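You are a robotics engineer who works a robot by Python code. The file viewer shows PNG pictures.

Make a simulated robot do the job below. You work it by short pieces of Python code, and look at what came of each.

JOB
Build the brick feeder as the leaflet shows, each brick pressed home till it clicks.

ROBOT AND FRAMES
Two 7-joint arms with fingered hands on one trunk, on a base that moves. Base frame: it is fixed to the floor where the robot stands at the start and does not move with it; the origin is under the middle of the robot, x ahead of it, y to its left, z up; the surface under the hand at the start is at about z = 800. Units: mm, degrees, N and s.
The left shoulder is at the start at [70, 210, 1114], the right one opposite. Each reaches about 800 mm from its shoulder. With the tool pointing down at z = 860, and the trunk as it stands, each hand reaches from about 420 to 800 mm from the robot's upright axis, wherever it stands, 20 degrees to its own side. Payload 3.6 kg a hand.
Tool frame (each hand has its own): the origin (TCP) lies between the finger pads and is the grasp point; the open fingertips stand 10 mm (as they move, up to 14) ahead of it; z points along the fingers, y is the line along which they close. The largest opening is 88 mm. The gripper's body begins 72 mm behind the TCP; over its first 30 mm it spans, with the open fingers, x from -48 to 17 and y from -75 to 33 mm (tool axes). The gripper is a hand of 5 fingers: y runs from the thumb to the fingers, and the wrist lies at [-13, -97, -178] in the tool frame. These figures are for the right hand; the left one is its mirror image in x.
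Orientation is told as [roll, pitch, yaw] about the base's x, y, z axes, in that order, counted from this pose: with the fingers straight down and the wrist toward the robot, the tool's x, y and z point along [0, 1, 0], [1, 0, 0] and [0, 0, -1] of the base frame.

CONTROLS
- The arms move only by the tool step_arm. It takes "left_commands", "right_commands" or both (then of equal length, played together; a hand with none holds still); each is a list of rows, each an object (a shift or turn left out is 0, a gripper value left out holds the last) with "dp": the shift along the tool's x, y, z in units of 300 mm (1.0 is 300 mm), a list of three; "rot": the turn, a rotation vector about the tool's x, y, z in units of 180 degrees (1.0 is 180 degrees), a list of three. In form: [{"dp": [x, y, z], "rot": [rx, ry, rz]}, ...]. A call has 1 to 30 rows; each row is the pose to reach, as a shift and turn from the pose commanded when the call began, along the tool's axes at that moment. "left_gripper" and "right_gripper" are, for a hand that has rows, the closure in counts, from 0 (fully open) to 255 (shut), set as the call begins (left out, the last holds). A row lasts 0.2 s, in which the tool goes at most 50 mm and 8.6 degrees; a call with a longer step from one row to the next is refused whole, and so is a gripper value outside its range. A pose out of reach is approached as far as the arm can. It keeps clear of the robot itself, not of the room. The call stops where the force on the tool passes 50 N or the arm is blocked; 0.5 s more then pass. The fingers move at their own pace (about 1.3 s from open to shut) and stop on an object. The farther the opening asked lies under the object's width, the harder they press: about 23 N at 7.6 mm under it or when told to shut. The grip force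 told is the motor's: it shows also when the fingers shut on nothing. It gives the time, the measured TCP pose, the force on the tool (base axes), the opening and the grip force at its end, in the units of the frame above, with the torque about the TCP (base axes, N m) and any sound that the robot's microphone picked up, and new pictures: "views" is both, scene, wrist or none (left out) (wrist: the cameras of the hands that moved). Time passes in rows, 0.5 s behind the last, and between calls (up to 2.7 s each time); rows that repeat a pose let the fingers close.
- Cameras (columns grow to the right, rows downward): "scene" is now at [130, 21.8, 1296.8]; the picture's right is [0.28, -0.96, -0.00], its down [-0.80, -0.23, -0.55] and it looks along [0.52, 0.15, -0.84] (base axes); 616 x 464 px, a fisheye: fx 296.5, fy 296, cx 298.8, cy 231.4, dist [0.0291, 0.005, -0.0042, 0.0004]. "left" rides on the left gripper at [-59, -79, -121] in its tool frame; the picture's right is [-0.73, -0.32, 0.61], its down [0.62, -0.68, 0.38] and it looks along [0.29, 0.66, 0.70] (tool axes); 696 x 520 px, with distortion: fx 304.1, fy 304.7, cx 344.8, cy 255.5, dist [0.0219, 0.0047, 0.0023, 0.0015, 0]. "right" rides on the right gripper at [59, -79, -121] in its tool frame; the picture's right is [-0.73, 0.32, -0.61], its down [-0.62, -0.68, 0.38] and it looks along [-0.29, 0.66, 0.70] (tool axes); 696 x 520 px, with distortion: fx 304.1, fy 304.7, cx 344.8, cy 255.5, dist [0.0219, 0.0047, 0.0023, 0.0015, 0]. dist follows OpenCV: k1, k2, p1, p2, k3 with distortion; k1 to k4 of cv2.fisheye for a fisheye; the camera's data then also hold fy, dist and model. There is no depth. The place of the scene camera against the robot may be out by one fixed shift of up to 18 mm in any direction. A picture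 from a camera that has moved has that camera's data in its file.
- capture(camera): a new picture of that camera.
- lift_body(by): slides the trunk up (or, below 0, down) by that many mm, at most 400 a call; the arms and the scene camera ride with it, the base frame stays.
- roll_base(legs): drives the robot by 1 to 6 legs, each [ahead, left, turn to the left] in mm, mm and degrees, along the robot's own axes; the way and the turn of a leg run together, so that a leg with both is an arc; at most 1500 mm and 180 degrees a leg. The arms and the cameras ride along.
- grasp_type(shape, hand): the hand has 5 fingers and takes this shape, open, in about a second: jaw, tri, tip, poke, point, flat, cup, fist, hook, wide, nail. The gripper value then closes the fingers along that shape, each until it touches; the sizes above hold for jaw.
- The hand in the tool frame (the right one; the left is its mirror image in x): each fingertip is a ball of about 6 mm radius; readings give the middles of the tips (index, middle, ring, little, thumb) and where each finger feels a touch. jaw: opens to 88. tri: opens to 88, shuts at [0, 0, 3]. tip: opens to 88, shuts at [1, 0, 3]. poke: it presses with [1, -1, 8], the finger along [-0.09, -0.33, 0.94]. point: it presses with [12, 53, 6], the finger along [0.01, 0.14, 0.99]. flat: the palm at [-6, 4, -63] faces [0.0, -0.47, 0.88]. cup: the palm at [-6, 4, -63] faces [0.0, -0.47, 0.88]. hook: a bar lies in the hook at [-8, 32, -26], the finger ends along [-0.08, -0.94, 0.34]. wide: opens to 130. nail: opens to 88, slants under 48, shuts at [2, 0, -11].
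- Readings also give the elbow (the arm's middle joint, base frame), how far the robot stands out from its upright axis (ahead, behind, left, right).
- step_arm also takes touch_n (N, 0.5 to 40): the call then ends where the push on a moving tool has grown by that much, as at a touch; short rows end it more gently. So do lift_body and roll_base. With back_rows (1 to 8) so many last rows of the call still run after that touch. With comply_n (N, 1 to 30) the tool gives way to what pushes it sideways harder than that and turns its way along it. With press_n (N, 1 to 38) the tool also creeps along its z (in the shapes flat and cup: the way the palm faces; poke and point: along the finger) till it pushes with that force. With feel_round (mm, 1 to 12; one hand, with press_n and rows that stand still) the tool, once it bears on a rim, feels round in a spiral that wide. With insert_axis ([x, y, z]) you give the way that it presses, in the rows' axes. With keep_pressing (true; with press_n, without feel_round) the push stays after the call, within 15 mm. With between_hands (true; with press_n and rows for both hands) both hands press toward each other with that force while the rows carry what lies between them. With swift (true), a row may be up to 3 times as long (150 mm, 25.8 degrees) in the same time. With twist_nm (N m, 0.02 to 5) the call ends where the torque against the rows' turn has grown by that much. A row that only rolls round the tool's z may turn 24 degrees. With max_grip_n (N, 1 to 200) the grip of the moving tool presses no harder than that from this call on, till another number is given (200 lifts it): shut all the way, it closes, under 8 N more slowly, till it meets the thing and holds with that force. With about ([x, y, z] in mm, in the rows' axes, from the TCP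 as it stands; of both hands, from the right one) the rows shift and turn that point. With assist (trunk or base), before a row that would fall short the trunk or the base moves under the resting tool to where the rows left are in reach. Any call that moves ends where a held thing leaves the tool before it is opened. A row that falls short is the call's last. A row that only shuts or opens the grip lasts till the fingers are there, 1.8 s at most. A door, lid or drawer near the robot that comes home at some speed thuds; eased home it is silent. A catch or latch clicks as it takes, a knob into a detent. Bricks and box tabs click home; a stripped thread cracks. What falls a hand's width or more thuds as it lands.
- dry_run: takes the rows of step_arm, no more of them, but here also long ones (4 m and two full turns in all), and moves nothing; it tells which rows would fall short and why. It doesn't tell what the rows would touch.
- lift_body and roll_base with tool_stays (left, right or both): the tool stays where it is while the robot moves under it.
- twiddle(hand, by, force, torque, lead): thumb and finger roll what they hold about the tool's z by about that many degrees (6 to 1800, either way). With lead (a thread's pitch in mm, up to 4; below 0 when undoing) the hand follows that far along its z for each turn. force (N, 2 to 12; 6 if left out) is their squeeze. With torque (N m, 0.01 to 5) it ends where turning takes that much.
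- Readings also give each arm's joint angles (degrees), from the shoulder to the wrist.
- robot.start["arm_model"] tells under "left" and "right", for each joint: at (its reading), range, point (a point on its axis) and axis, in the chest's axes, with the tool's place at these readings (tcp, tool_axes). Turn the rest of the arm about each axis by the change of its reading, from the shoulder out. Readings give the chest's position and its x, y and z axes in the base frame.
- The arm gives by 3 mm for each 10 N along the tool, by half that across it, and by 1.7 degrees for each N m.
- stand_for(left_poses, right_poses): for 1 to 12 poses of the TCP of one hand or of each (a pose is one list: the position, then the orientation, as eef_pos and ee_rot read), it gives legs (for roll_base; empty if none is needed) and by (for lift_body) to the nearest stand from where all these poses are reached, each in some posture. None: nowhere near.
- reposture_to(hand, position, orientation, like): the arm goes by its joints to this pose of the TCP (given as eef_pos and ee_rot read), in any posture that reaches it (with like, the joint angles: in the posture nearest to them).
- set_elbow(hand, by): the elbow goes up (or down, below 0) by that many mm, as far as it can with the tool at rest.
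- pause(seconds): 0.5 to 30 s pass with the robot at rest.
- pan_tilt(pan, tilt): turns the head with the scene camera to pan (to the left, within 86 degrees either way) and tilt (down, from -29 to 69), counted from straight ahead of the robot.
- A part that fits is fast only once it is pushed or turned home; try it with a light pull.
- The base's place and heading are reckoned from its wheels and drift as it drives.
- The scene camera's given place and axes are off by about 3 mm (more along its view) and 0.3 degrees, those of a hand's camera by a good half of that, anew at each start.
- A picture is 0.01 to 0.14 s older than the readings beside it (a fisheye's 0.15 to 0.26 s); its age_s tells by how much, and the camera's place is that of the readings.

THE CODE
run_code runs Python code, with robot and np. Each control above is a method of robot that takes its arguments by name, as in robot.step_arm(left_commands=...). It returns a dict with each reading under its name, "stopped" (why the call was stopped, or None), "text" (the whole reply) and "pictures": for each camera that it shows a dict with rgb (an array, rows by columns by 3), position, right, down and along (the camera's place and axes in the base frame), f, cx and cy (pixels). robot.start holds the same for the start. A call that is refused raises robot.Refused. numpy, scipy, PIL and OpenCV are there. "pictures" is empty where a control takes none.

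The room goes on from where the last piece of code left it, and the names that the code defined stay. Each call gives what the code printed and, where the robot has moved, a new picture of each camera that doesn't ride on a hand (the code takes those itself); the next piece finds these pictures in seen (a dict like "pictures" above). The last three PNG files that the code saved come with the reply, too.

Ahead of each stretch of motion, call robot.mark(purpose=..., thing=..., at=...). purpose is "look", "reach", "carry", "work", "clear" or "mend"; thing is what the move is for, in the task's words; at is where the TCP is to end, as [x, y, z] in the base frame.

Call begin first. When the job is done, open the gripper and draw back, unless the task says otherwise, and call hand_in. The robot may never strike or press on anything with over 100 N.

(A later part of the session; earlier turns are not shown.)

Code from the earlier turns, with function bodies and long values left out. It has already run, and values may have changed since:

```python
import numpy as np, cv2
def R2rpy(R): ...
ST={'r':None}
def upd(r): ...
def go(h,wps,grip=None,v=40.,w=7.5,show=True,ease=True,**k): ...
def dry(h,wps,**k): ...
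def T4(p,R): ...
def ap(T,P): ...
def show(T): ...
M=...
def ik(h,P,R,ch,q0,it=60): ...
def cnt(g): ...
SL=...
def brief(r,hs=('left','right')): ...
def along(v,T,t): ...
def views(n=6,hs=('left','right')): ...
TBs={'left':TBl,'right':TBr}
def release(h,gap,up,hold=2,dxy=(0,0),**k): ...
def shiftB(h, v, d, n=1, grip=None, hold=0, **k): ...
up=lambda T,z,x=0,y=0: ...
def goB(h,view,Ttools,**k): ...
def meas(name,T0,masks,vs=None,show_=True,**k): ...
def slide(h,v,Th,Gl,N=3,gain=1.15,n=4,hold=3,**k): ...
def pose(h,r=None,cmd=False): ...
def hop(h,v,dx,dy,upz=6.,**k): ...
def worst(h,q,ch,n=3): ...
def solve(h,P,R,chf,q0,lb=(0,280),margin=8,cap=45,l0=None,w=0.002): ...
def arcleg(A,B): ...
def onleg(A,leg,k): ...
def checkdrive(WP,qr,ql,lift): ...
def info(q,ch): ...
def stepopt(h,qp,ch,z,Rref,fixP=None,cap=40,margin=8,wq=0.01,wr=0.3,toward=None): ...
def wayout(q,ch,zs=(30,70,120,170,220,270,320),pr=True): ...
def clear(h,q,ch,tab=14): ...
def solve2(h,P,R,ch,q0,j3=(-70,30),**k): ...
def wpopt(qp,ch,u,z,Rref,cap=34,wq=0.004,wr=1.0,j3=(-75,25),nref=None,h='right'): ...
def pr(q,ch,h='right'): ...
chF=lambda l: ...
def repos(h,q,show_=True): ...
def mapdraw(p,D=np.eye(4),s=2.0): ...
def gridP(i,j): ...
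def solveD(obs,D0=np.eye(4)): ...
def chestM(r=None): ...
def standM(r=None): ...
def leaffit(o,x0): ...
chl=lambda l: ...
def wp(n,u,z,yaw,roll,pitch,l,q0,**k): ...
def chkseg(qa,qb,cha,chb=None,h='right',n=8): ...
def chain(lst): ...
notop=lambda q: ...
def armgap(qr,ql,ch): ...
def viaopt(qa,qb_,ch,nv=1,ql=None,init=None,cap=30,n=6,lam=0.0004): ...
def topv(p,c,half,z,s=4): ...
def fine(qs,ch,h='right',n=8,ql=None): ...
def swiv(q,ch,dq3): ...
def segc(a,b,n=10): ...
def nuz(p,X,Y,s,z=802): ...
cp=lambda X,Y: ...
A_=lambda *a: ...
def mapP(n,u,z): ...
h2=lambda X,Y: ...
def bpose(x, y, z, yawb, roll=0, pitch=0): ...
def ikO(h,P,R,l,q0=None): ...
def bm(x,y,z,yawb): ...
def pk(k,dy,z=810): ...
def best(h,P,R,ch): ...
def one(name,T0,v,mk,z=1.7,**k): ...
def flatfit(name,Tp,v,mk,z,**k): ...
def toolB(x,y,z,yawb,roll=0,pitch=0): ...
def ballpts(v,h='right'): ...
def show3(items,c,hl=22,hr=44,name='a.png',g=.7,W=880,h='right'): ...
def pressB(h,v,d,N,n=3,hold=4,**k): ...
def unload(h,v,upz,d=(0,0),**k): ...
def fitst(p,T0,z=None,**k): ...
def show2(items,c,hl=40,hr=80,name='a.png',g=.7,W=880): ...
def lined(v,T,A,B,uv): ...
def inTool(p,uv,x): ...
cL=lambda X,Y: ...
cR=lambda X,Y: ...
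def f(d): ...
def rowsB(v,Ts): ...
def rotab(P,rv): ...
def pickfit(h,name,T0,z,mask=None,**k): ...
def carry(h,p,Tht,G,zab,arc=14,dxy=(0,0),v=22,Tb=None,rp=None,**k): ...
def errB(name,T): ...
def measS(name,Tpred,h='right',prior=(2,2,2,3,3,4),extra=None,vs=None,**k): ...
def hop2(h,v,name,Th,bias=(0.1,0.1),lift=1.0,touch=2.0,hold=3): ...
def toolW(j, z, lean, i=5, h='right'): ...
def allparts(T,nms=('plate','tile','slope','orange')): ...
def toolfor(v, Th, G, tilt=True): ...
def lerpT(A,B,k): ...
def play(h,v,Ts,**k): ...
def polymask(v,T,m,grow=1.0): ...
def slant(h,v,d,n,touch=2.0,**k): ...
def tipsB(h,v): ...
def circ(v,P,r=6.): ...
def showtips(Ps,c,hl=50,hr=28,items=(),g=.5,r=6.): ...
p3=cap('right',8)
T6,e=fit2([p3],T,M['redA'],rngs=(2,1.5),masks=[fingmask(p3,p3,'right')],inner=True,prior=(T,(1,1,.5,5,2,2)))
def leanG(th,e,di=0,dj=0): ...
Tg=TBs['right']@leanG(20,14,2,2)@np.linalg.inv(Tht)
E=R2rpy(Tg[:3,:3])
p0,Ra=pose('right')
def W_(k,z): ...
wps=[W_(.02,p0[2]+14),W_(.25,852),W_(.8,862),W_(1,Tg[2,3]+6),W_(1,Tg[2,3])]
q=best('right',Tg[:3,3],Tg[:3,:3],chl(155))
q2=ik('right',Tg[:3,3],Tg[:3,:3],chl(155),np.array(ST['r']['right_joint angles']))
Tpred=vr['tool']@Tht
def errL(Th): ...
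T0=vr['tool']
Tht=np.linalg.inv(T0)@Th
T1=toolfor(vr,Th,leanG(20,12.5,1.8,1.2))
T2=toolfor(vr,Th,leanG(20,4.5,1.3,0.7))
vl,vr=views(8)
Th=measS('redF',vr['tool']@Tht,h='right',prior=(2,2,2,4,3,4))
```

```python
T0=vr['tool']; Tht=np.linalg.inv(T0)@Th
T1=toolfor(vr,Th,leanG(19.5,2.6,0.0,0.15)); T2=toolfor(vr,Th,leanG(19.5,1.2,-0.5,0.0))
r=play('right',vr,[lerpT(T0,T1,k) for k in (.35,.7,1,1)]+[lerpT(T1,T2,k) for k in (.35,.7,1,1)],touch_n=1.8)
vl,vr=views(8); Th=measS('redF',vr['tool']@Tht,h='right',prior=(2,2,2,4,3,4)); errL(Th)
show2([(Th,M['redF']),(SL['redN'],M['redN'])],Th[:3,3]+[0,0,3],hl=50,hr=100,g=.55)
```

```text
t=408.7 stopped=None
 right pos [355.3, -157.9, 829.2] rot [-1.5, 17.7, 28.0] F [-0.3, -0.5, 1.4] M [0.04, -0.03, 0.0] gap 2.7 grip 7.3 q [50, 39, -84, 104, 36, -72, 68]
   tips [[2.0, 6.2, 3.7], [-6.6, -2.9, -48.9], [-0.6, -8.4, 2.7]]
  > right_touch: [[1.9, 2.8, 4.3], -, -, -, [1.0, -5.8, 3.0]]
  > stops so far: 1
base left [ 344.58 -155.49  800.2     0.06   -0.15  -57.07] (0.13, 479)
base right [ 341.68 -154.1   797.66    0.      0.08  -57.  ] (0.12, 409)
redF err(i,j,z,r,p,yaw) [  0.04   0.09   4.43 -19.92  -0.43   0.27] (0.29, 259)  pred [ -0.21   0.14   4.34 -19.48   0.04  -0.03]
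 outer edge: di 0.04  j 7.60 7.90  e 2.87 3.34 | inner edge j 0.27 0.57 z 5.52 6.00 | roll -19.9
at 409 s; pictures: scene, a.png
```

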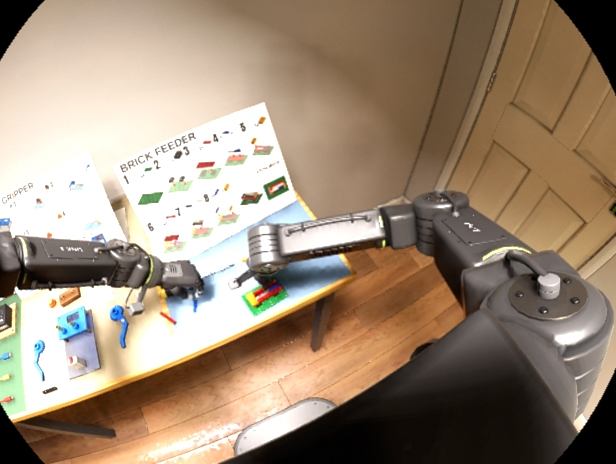

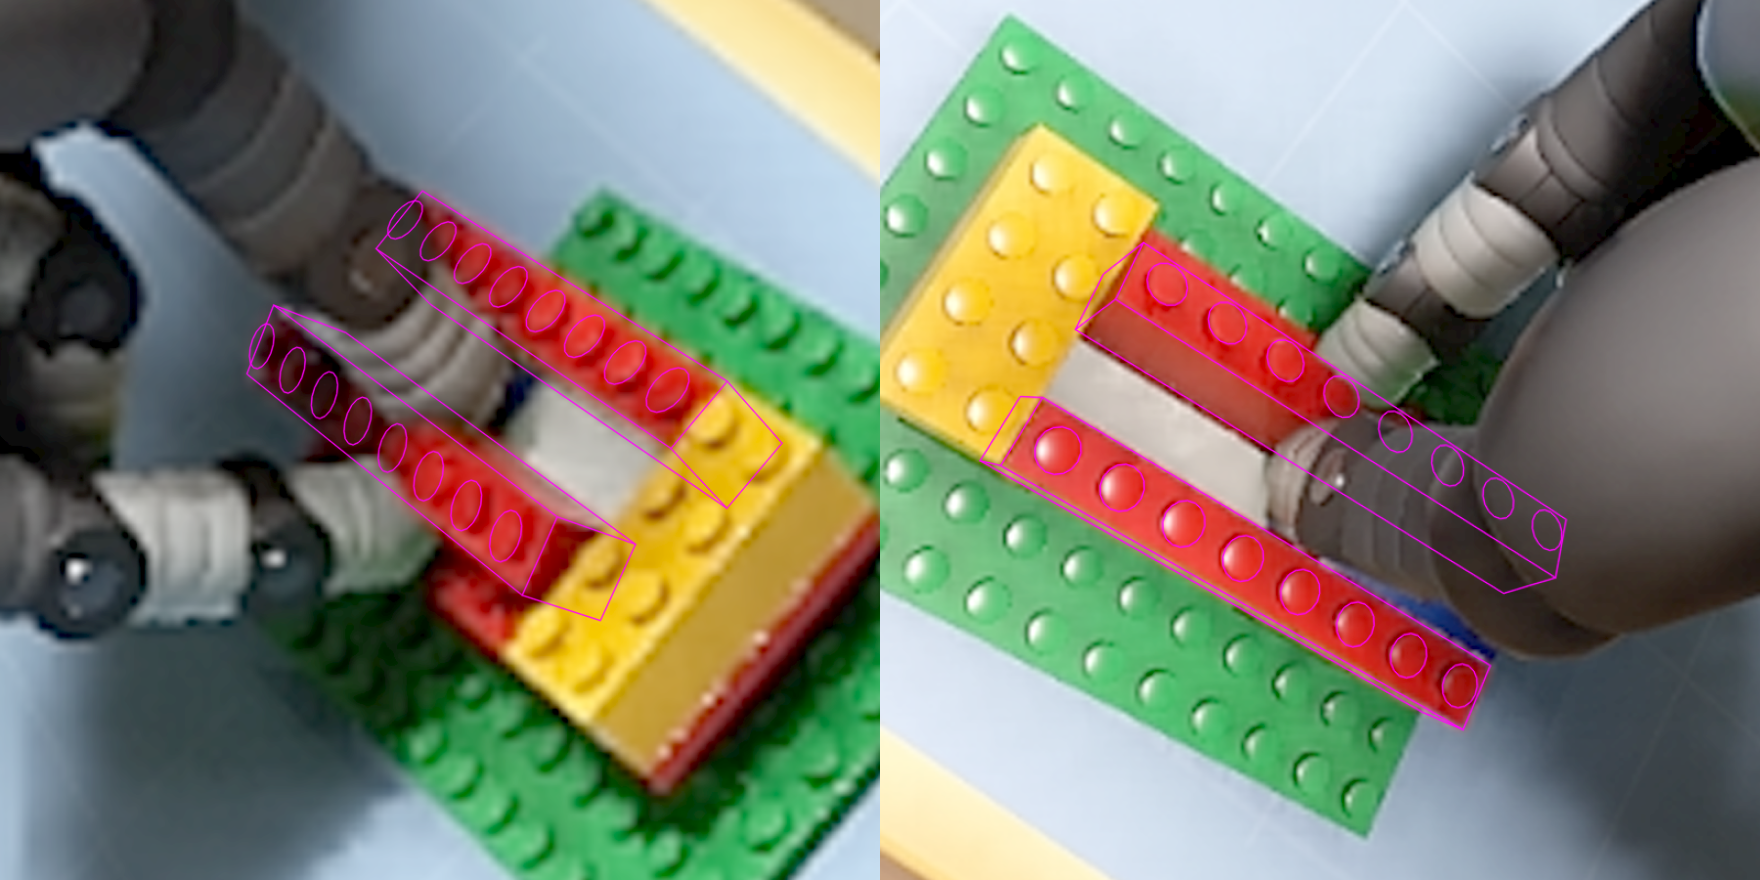

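```python
r=upd(robot.pause(seconds=0.8)); brief(r,('right',))
vl,vr=views(8); Th=measS('redF',vr['tool']@Tht,h='right',prior=(2,2,2,4,3,4)); errL(Th)
print(tipsB('right',vr), show(vr['tool']))
showtips(tipsB('right',vr),(8,4,28),hl=28,hr=50,g=.55)
```

```text
t=409.5 stopped=None
 right pos [355.3, -157.9, 829.2] rot [-1.5, 17.7, 28.0] F [0.4, -0.4, 0.6] M [0.0, -0.02, 0.02] gap 2.7 grip 7.3 q [50, 39, -84, 104, 36, -72, 68]
   tips [[2.0, 6.2, 3.7], [-6.6, -2.9, -48.9], [0.5, -10.6, 1.9]]
  > right_mean force: [0.31, -0.8, 1.15]
  > right_touch: [[2.2, 3.1, 4.3], -, -, -, [1.1, -4.6, 2.5]]
  > stops so far: 1
base left [ 344.43 -155.32  800.19    0.07   -0.14  -57.14] (0.13, 480)
base right [ 341.56 -153.96  797.67    0.02    0.07  -57.06] (0.12, 412)
redF err(i,j,z,r,p,yaw) [ -0.01  -0.05   4.51 -21.1   -0.77   0.07] (0.28, 276)  pred [ -0.08   0.18   4.3  -19.5    0.07   0.05]
 outer edge: di 0.01  j 7.54 7.63  e 2.68 3.54 | inner edge j 0.27 0.35 z 5.49 6.35 | roll -21.1
[[ 7.68 13.9  25.66]
 [ 7.81 -1.61 32.51]] [   9.15    8.99   31.12 -162.34    1.62  175.67]
at 410 s; pictures: scene, a.png
```

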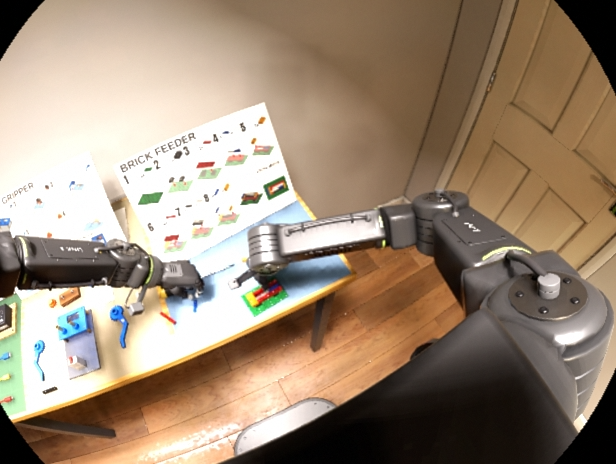

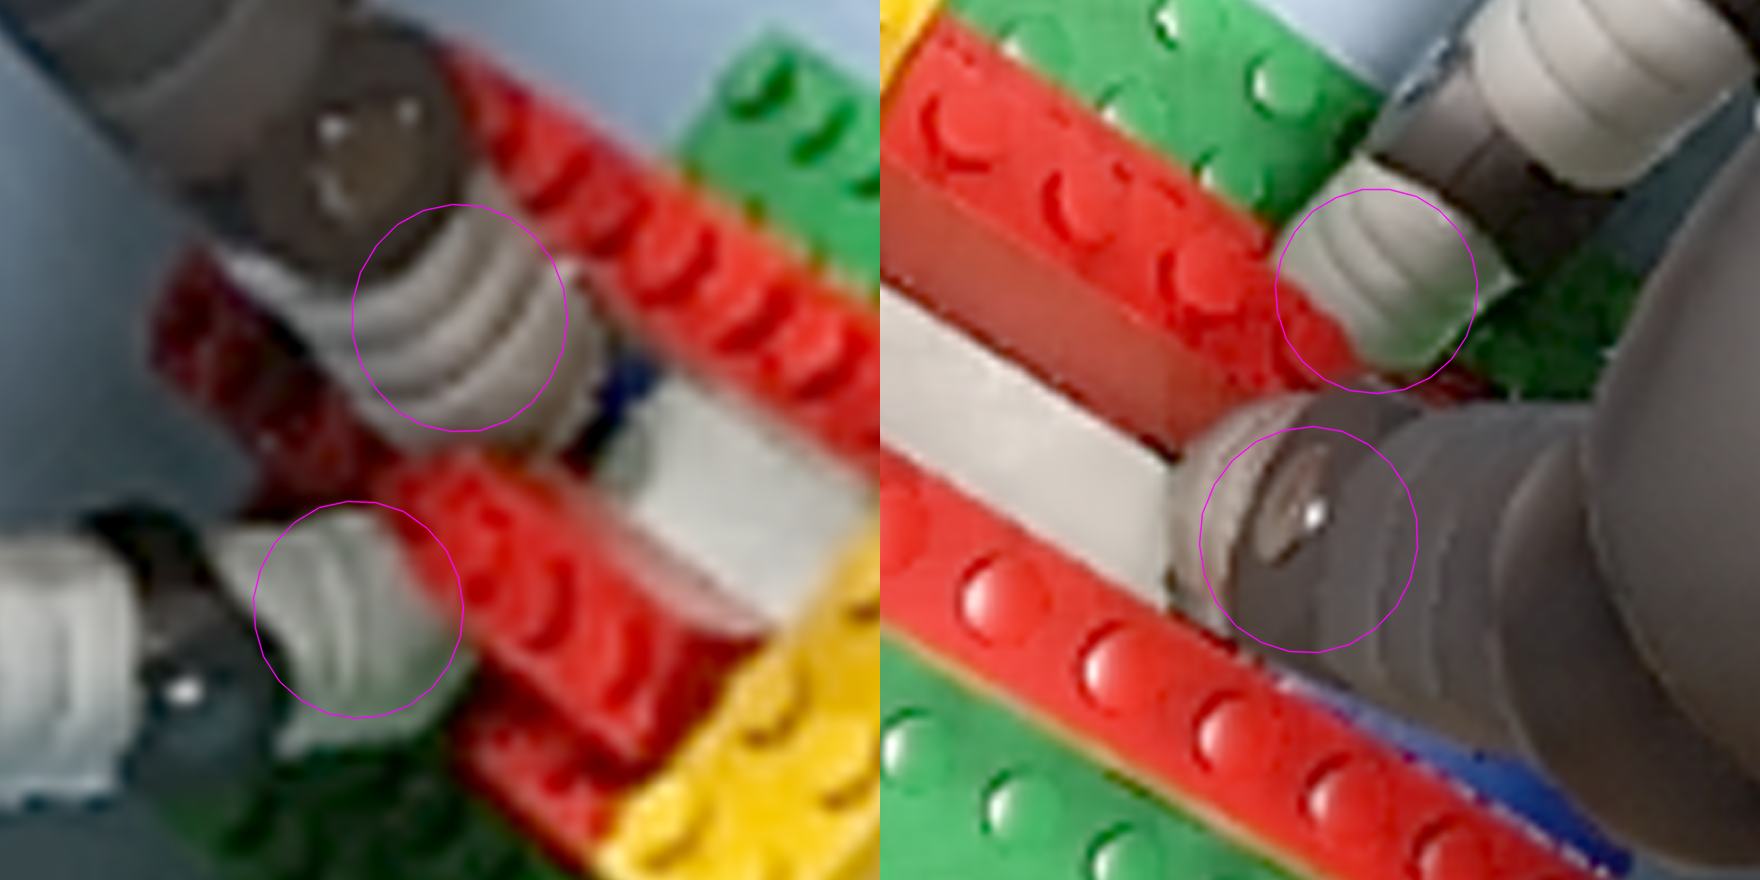

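```python
T0=vr['tool']; Tht=np.linalg.inv(T0)@Th
C=T4([0,0.45,0.1],np.eye(3))@rotab([8,7.6,19.1],[4.0,0,0]); T1=C@T0
r=play('right',vr,[lerpT(T0,T1,k) for k in (.5,1,1,1,1,1)])
vl,vr=views(10); Th=measS('redF',vr['tool']@Tht,h='right',prior=(2,2,2,4,3,4)); errL(Th)
show2([(Th,M['redF']),(SL['redN'],M['redN'])],Th[:3,3]+[0,0,3],hl=50,hr=100,g=.55)
```

```text
t=410.8 stopped=None
 right pos [355.0, -157.4, 829.1] rot [-1.0, 13.6, 28.1] F [0.4, -0.7, 0.1] M [0.0, -0.02, 0.0] gap 2.6 grip 7.0 q [48, 40, -84, 106, 30, -71, 71]
   tips [[2.0, 6.2, 3.7], [-6.6, -2.9, -48.9], [0.4, -8.8, 2.0]]
  > right_mean force: [-0.01, 0.07, 0.23]
  > right_touch: [[1.7, 2.0, 3.5], -, -, -, [1.6, -5.4, 2.5]]
  > stops so far: 1
base left [ 343.65 -154.33  800.23    0.05   -0.1   -57.64] (0.13, 473)
base right [ 342.09 -153.27  798.57   -0.01    0.03  -57.62] (0.11, 409)
redF err(i,j,z,r,p,yaw) [  0.02   1.06   3.89 -16.23  -0.52  -1.91] (0.2, 262)  pred [  0.49   0.83   4.13 -16.99  -0.63   0.54]
 outer edge: di 0.16  j 9.86 7.73  e 2.51 3.09 | inner edge j 2.38 0.25 z 4.69 5.27 | roll -16.2
at 411 s; pictures: scene, a.png
```

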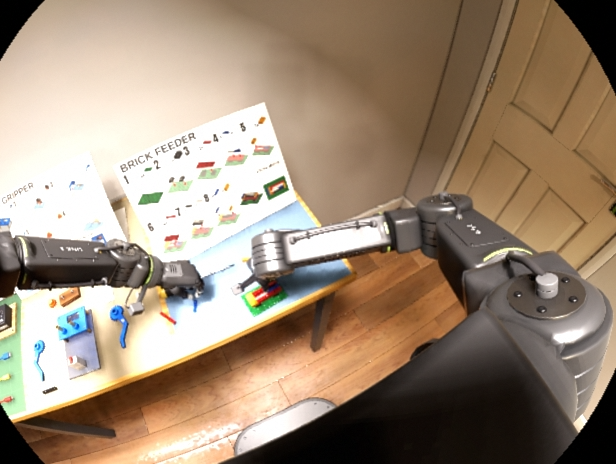

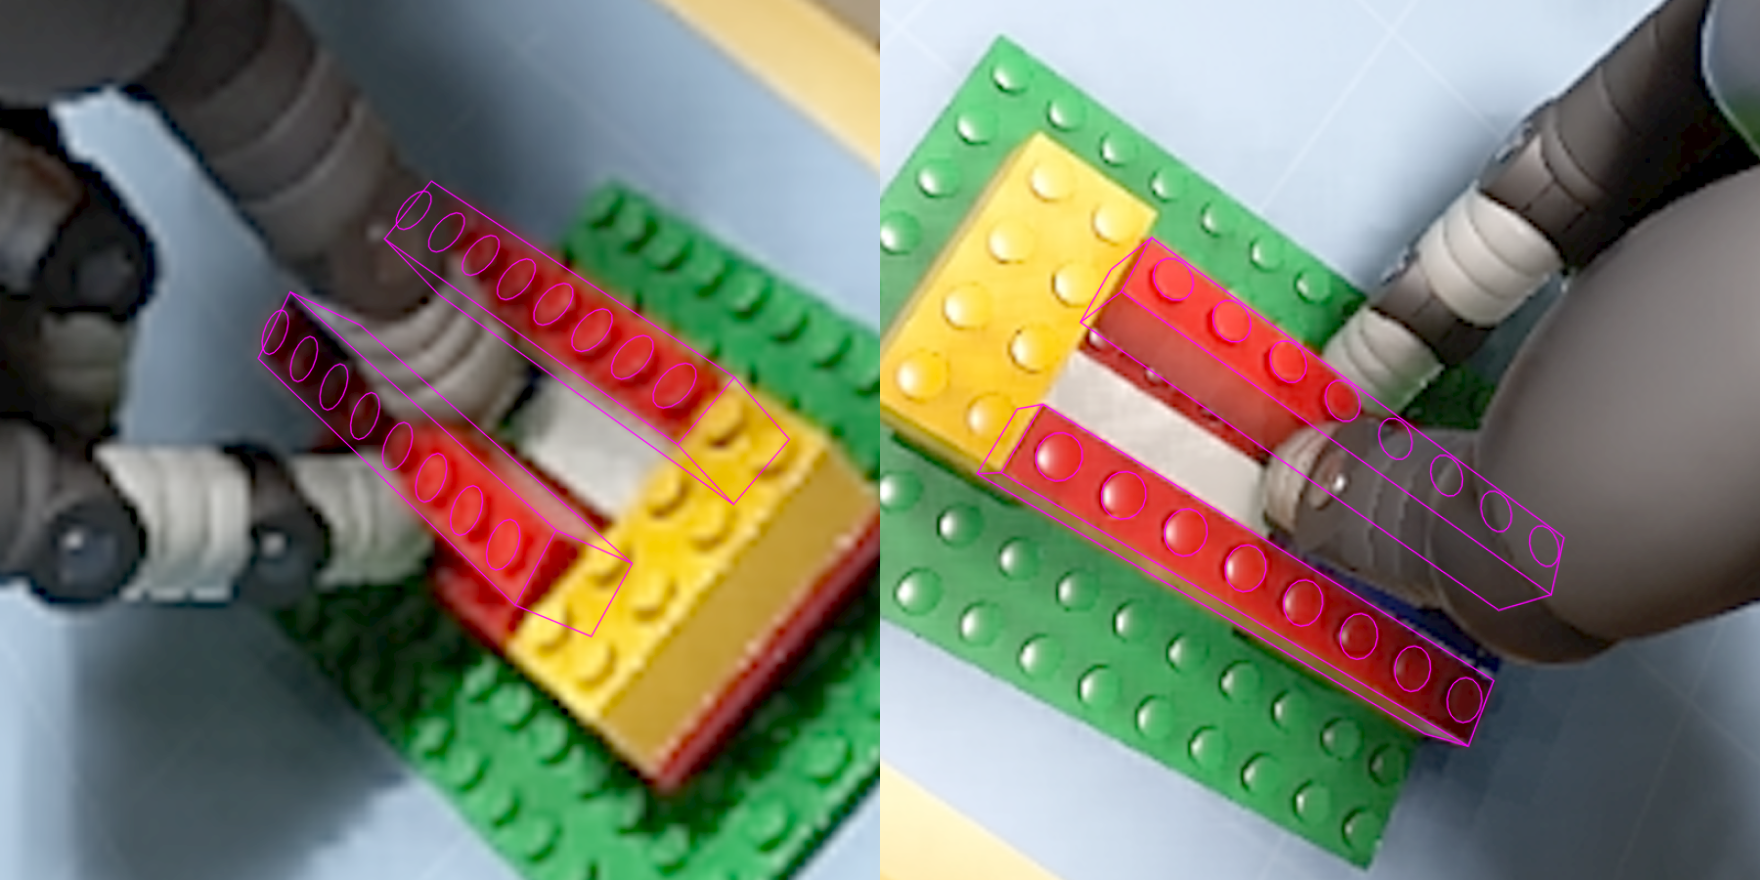

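```python
T0=vr['tool']; Tht=np.linalg.inv(T0)@Th
C=T4([0,0.1,0.],np.eye(3))@rotab([40,7.7,19.],[0,0.3,1.75]); C=T4([0,0,-(C@T0)[2,3]+T0[2,3]],np.eye(3))@C; T1=C@T0
r=play('right',vr,[lerpT(T0,T1,k) for k in (.5,1,1,1,1,1)])
vl,vr=views(10); Th=measS('redF',vr['tool']@Tht,h='right',prior=(2,2,2,4,3,4)); errL(Th)
show2([(Th,M['redF']),(SL['redN'],M['redN'])],Th[:3,3]+[0,0,3],hl=50,hr=100,g=.55)
```

```text
t=412.1 stopped=None
 right pos [354.5, -158.0, 829.1] rot [-1.1, 13.7, 29.8] F [-0.5, -0.7, 1.1] M [-0.02, 0.01, 0.01] gap 2.6 grip 7.9 q [48, 40, -84, 106, 30, -70, 70]
   tips [[2.0, 6.2, 3.7], [-6.6, -2.9, -48.9], [0.4, -8.8, 2.0]]
  > right_mean force: [-0.02, 0.16, 0.22]
  > right_touch: [[1.6, 2.5, 5.1], -, -, -, [0.9, -5.0, 2.9]]
  > stops so far: 1
base left [ 342.95 -154.45  800.07    0.05   -0.1   -57.61] (0.13, 469)
base right [ 340.24 -152.85  798.38   -0.      0.03  -57.55] (0.11, 411)
redF err(i,j,z,r,p,yaw) [  0.81   0.08   3.25 -18.33  -0.43  -0.5 ] (0.28, 268)  pred [  0.78   0.39   3.26 -16.3   -0.45  -0.34]
 outer edge: di 0.85  j 8.06 7.50  e 1.79 2.27 | inner edge j 0.65 0.10 z 4.24 4.72 | roll -18.3
at 412 s; pictures: scene, a.png
```

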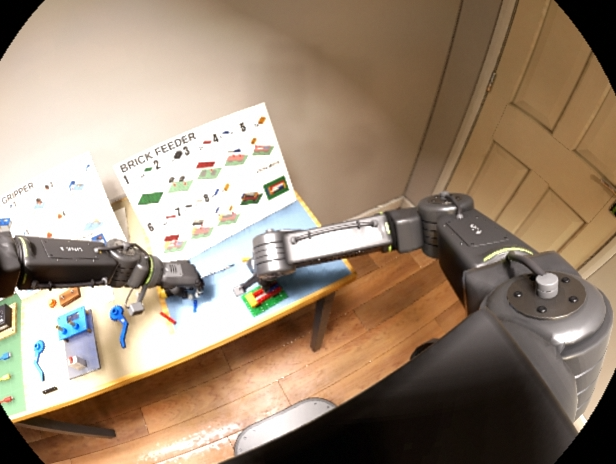

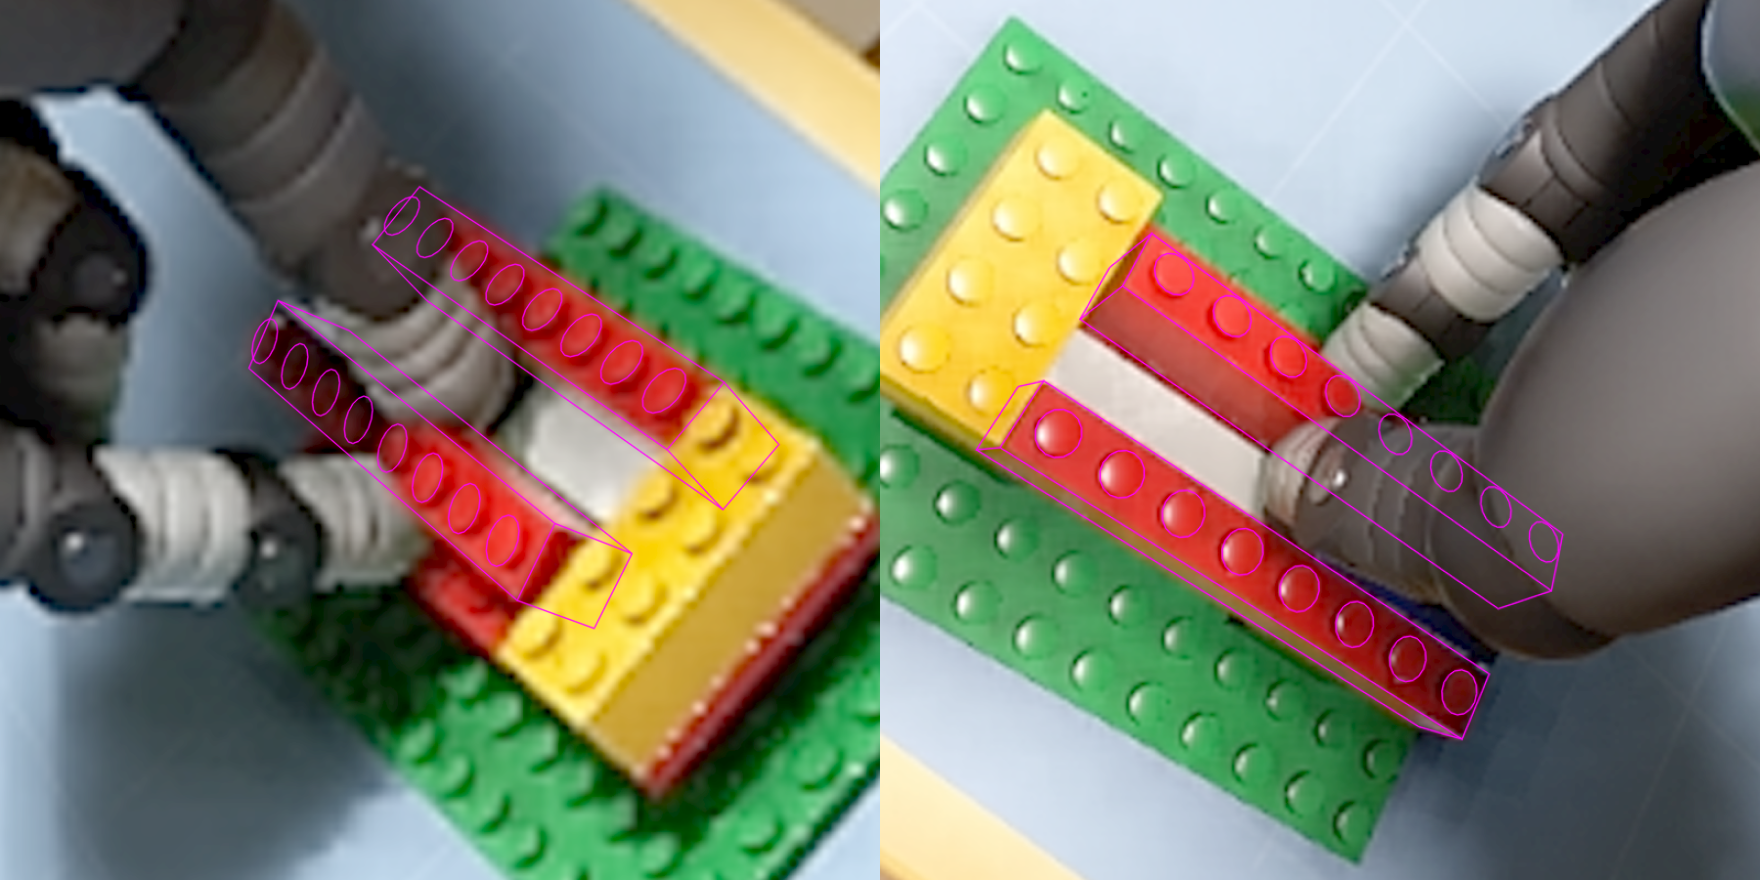

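```python
Tht=np.linalg.inv(vr['tool'])@Th
r=shiftB('right',vr,(-1.1,0.05,0),n=2,hold=3)
vl,vr=views(10); Th=measS('redF',vr['tool']@Tht,h='right',prior=(2,2,2,4,3,4)); errL(Th)
show2([(Th,M['redF']),(SL['redN'],M['redN'])],Th[:3,3]+[0,0,3],hl=50,hr=100,g=.55)
```

```text
t=413.2 stopped=None
 right pos [353.2, -156.4, 829.2] rot [-1.1, 13.7, 29.8] F [-0.5, 0.4, -0.7] M [0.01, 0.03, 0.04] gap 2.6 grip 6.4 q [48, 40, -84, 106, 31, -70, 70]
   tips [[2.0, 6.2, 3.7], [-6.6, -2.9, -48.9], [0.4, -8.8, 2.0]]
  > right_mean force: [-0.26, 0.31, -0.37]
  > right_touch: [[1.6, 2.7, 2.7], -, -, -, [0.3, -5.0, 2.5]]
  > stops so far: 1
base left [ 342.94 -154.79  799.83    0.02   -0.15  -57.61] (0.13, 471)
base right [ 340.6  -153.39  798.96    0.04    0.07  -57.6 ] (0.12, 411)
redF err(i,j,z,r,p,yaw) [ -0.02   1.38   3.52 -15.46  -0.38  -0.44] (0.21, 269)  pred [  0.01   0.83   3.57 -18.38  -0.48  -0.52]
 outer edge: di 0.02  j 9.38 8.89  e 2.27 2.69 | inner edge j 1.87 1.37 z 4.35 4.77 | roll -15.5
at 413 s; pictures: scene, a.png
```

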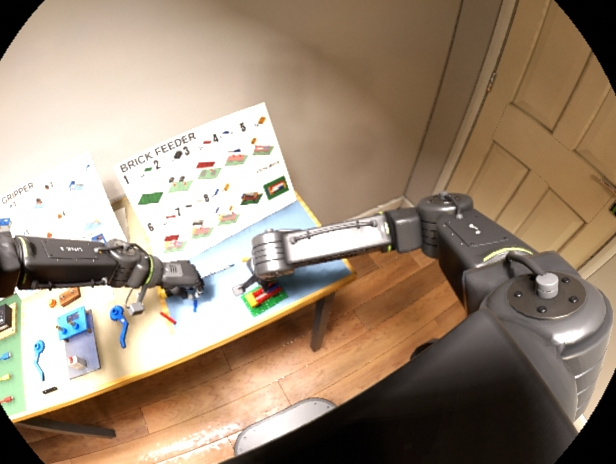

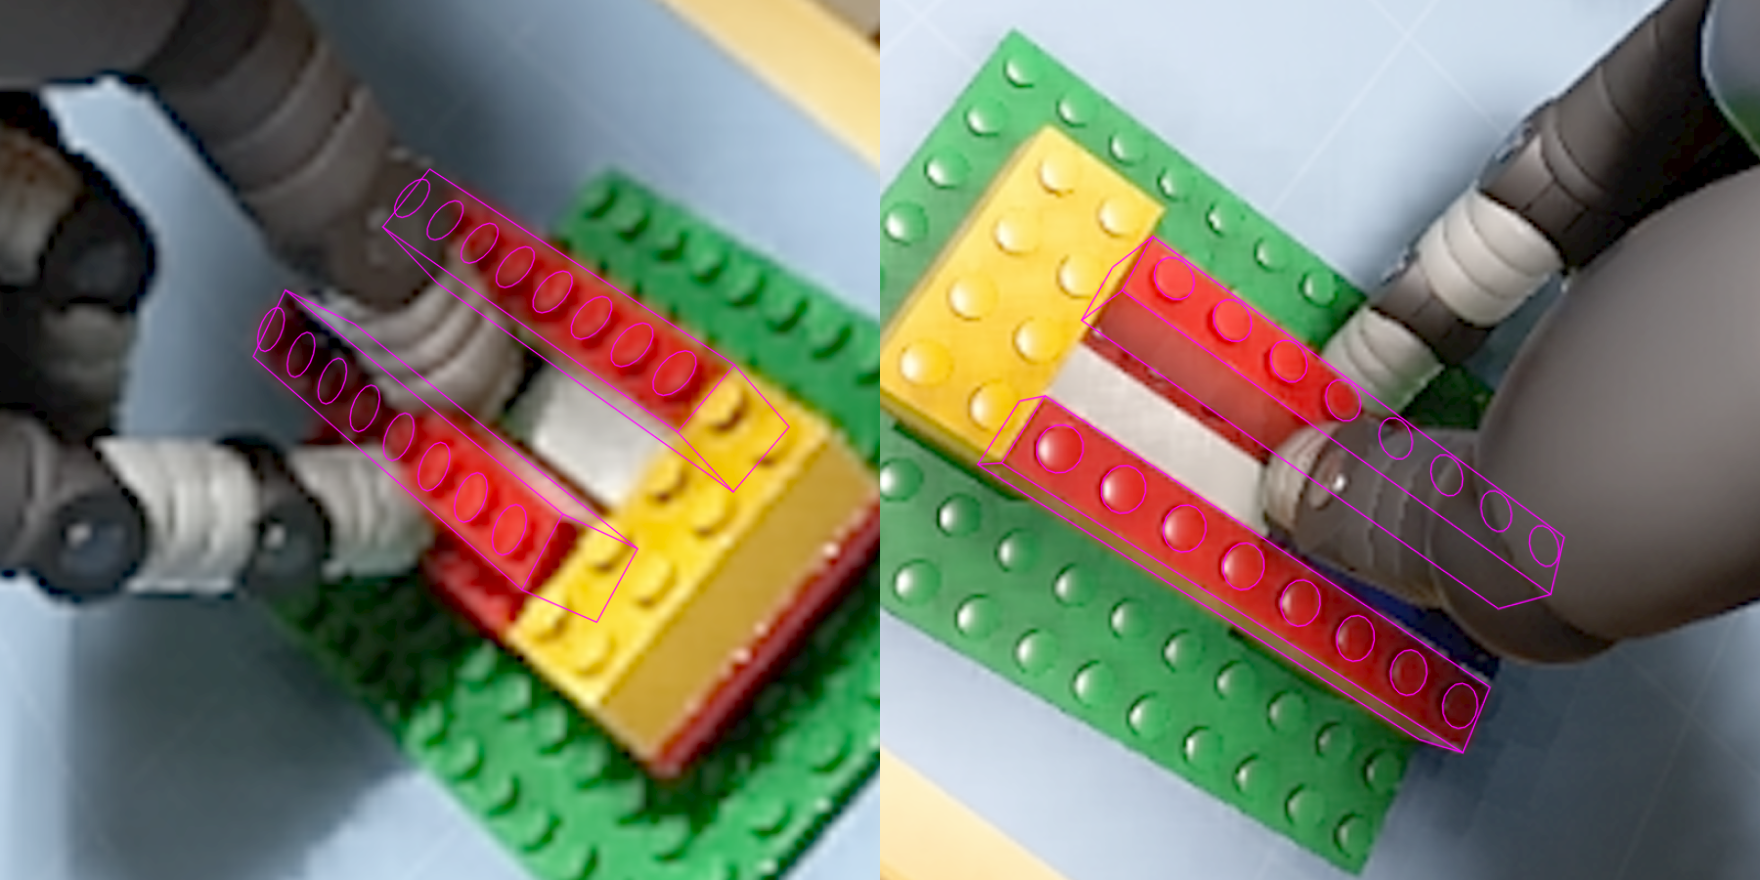

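```python
T0=vr['tool']; Tht=np.linalg.inv(T0)@Th
C=T4([-0.25,-0.95,0.3],np.eye(3))@rotab([8,9,18.5],[-0.7,0,0.2]); T1=C@T0
r=play('right',vr,[lerpT(T0,T1,k) for k in (.5,1,1,1,1)])
vl,vr=views(10); Th=measS('redF',vr['tool']@Tht,h='right',prior=(2,2,2,.3,3,4)); errL(Th)
show2([(Th,M['redF']),(SL['redN'],M['redN'])],Th[:3,3]+[0,0,3],hl=50,hr=100,g=.55)
```

```text
t=414.3 stopped=None
 right pos [352.1, -155.9, 830.2] rot [-0.7, 14.1, 29.8] F [-0.2, 1.0, 0.1] M [0.02, 0.01, 0.02] gap 2.7 grip 6.9 q [48, 40, -84, 106, 31, -70, 70]
   tips [[2.0, 6.2, 3.7], [-6.6, -2.9, -48.9], [0.4, -8.8, 2.0]]
  > right_mean force: [-0.32, 0.0, 0.14]
  > right_touch: [[1.0, 2.9, 4.0], -, -, -, [1.4, -5.3, 2.7]]
  > stops so far: 1
base left [ 342.43 -153.98  800.18    0.04   -0.15  -57.34] (0.13, 456)
base right [ 341.57 -151.98  799.23   -0.02    0.01  -57.28] (0.12, 414)
redF err(i,j,z,r,p,yaw) [ -0.06   0.69   3.92 -15.94  -0.17   0.87] (0.29, 271)  pred [ -0.37   0.53   3.84 -15.87  -0.06  -0.67]
 outer edge: di -0.11  j 7.95 8.92  e 2.75 2.95 | inner edge j 0.45 1.42 z 4.90 5.09 | roll -15.9
at 414 s; pictures: scene, a.png
```

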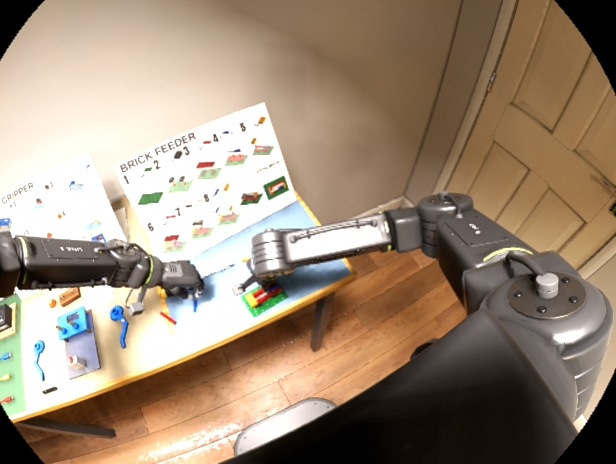

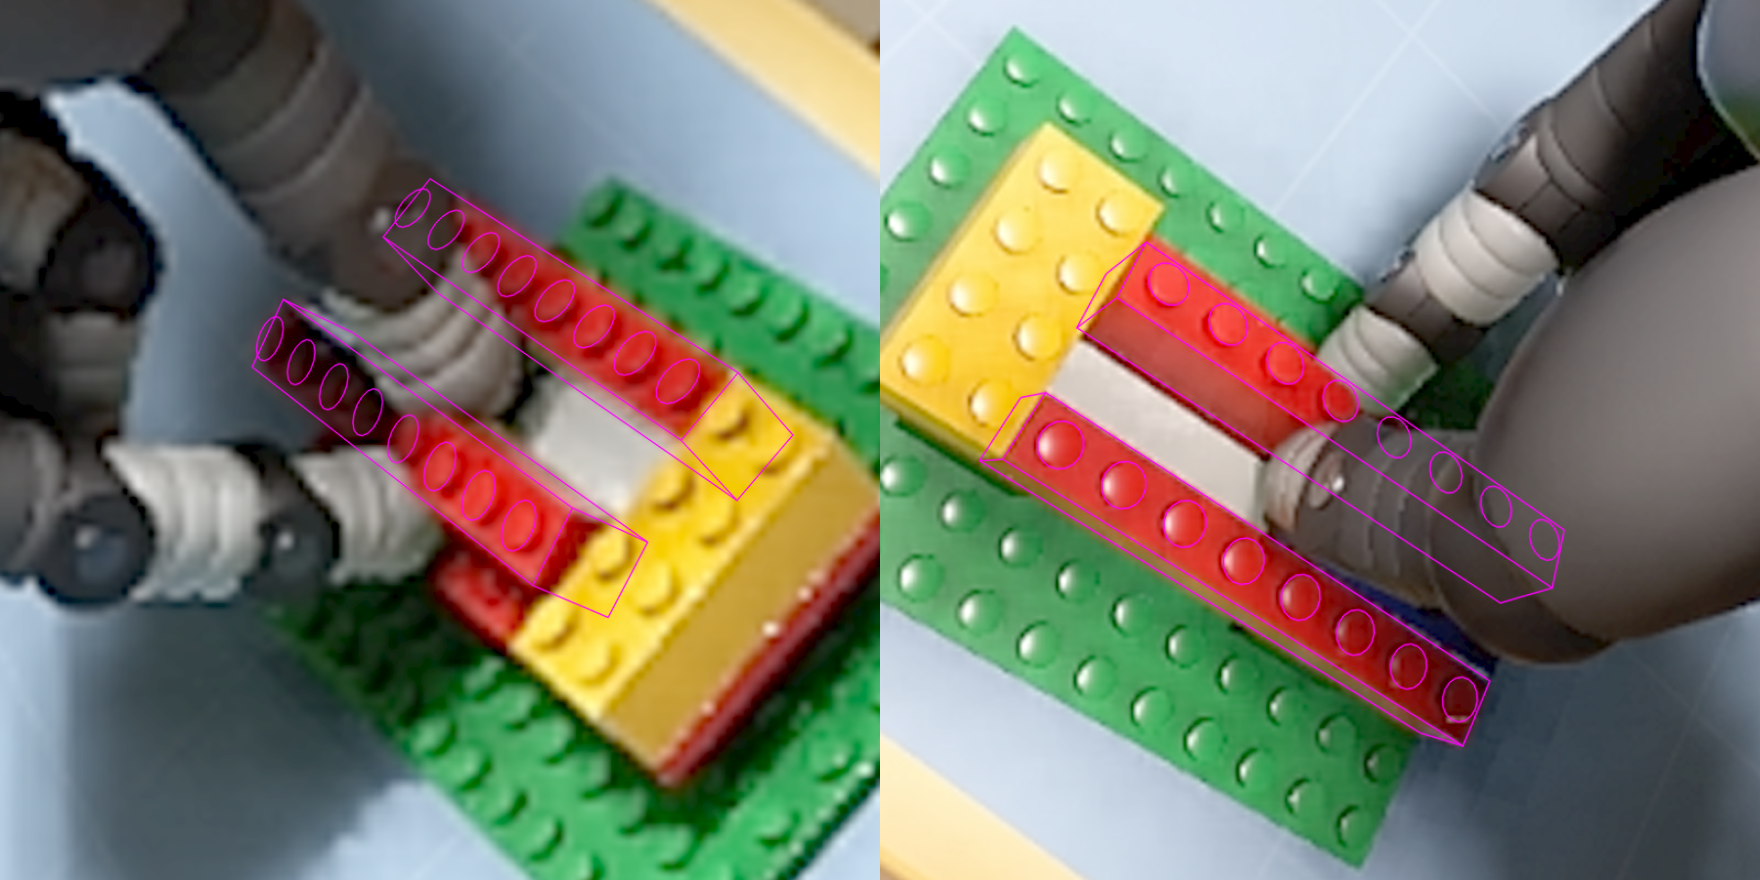

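```python
r=upd(robot.step_arm(right_commands=[{'dp':[0,0,0]}],right_gripper=cnt(10))); brief(r,('right',))
vl,vr=views(10)
for th,e in ((0,1.3),(8,.6),(14,.2)):
    T=measS('redF',leanG(th,e),h='right',prior=(2,2,2,4,3,4)); errL(T)
show2([(SL['redN'],M['redN'])],(8,4,22),hl=50,hr=100,g=.55)
```

```text
t=415.3 stopped=None
 right pos [352.1, -155.8, 830.2] rot [-0.7, 14.1, 29.8] F [0.1, 0.2, 1.0] M [0.0, 0.0, 0.0] gap 7.6 grip 0.0 q [48, 40, -84, 106, 31, -70, 70]
   tips [[1.1, 9.8, 4.2], [-6.6, -2.9, -48.9], [0.9, -13.4, 2.4]]
  > right_mean force: [0.25, -0.03, -0.06]
  > stops so far: 1
base left [ 341.33 -154.87  799.99   -0.01   -0.16  -57.62] (0.12, 446)
base right [ 340.39 -152.7   799.22    0.01    0.02  -57.59] (0.12, 410)
redF err(i,j,z,r,p,yaw) [ 2.68  2.46 -2.93 11.83 -3.12  1.64] (0.45, 259)  pred [0.  0.  1.3 0.  0.  0. ]
 outer edge: di 2.53  j 9.36 11.19  e -3.87 -0.40 | inner edge j 1.73 3.56 z -5.47 -1.99 | roll 11.8
redF err(i,j,z,r,p,yaw) [  0.91   1.53   0.54 -11.71  -0.32   1.12] (0.39, 306)  pred [ 0.    0.04  1.14 -8.    0.    0.  ]
 outer edge: di 0.84  j 8.73 9.97  e -0.43 -0.08 | inner edge j 1.09 2.34 z 1.15 1.51 | roll -11.7
redF err(i,j,z,r,p,yaw) [  0.     0.53   1.25 -18.43  -0.    -0.25] (0.31, 329)  pred [  0.     0.12   1.14 -14.     0.     0.  ]
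 outer edge: di 0.02  j 8.37 8.10  e 0.02 0.02 | inner edge j 0.97 0.70 z 2.48 2.48 | roll -18.4
at 415 s; pictures: scene, a.png
```

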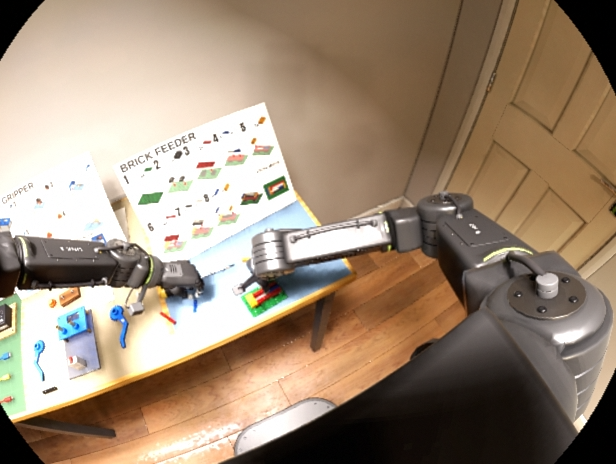

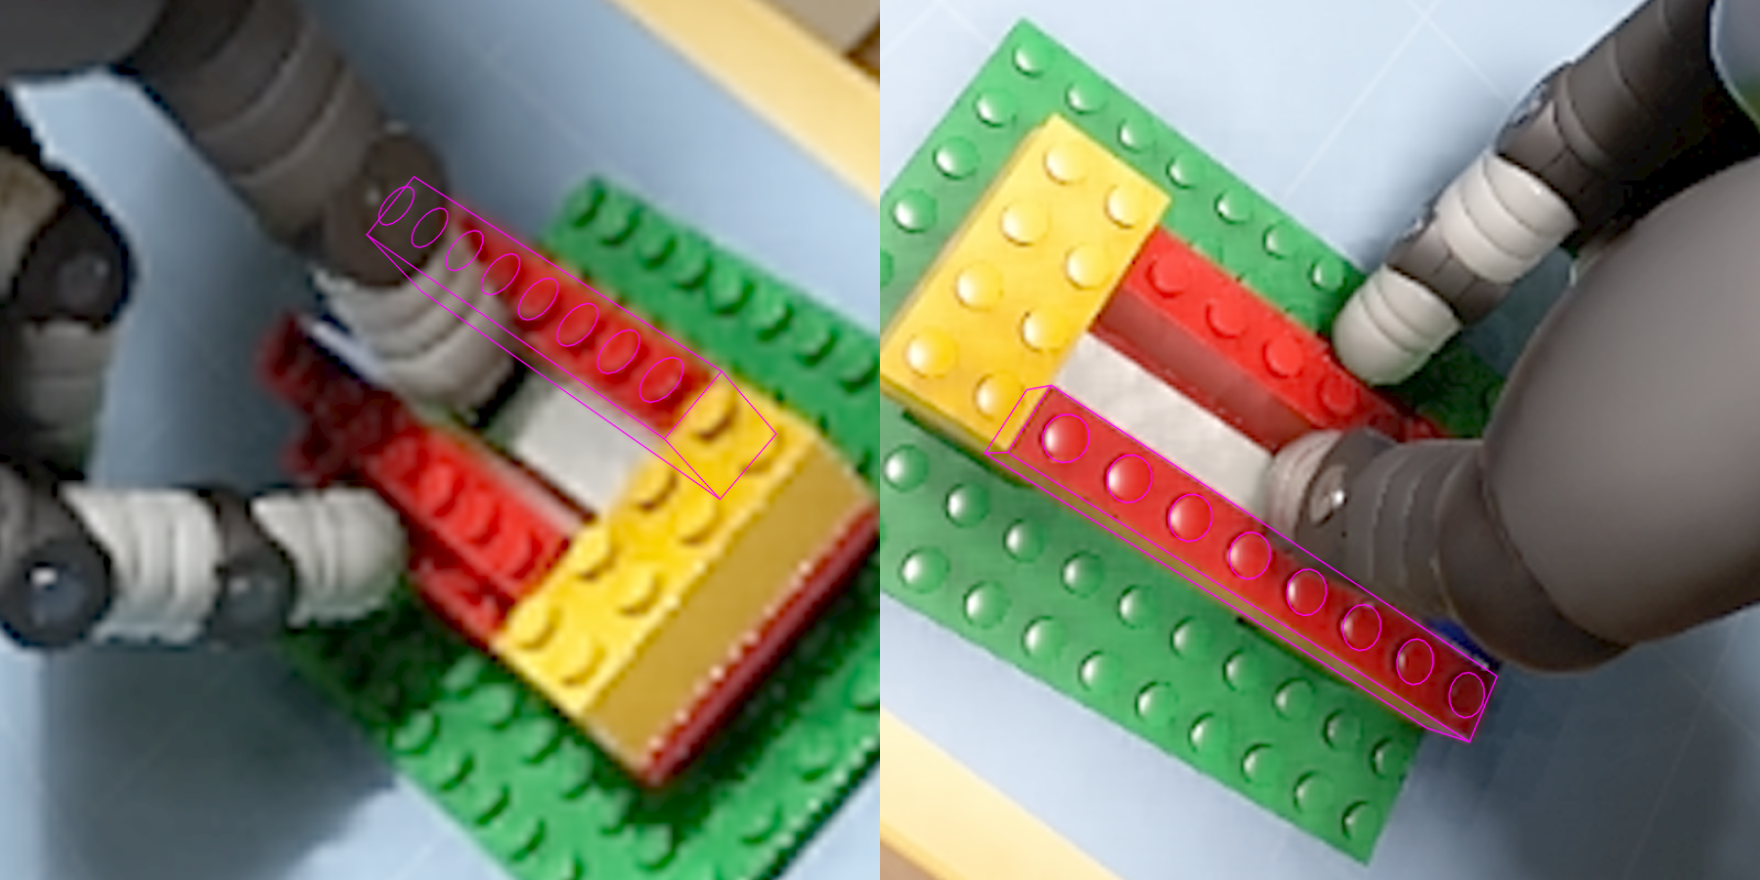

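```python
exo=[polymask(v,SL['orange'],M['orange'],.3) for v in (vl,vr)]
for dj in (0.3,1.0,1.7):
    T=measS('redF',leanG(15,0,0,dj),h='right',prior=(2,2,.3,1.5,.3,4),extra=exo); errL(T)
Th=T
show2([(Th,M['redF'])],(4,6,24),hl=40,hr=70,g=.55)
print(show(vr['tool']),tipsB('right',vr))
```

```text
redF err(i,j,z,r,p,yaw) [  0.01   1.12   1.06 -15.16   0.09  -0.33] (0.26, 276)  pred [  0.     0.43   1.01 -15.     0.     0.  ]
 outer edge: di 0.03  j 9.07 8.70  e 0.09 -0.02 | inner edge j 1.54 1.17 z 2.13 2.02 | roll -15.2
redF err(i,j,z,r,p,yaw) [  0.02   1.13   1.06 -15.09   0.07  -0.34] (0.28, 276)  pred [  0.     1.13   1.01 -15.     0.     0.  ]
 outer edge: di 0.04  j 9.08 8.71  e 0.08 0.00 | inner edge j 1.55 1.18 z 2.11 2.03 | roll -15.1
redF err(i,j,z,r,p,yaw) [  0.03   1.14   1.04 -15.01   0.06  -0.36] (0.27, 276)  pred [  0.     1.83   1.01 -15.     0.     0.  ]
 outer edge: di 0.05  j 9.11 8.71  e 0.07 0.00 | inner edge j 1.58 1.17 z 2.09 2.02 | roll -15.0
[   9.19    9.96   31.05 -165.89    0.85  177.72] [[ 8.52 18.47 24.57]
 [ 7.74 -3.58 31.98]]
at 415 s; pictures: a.png
```

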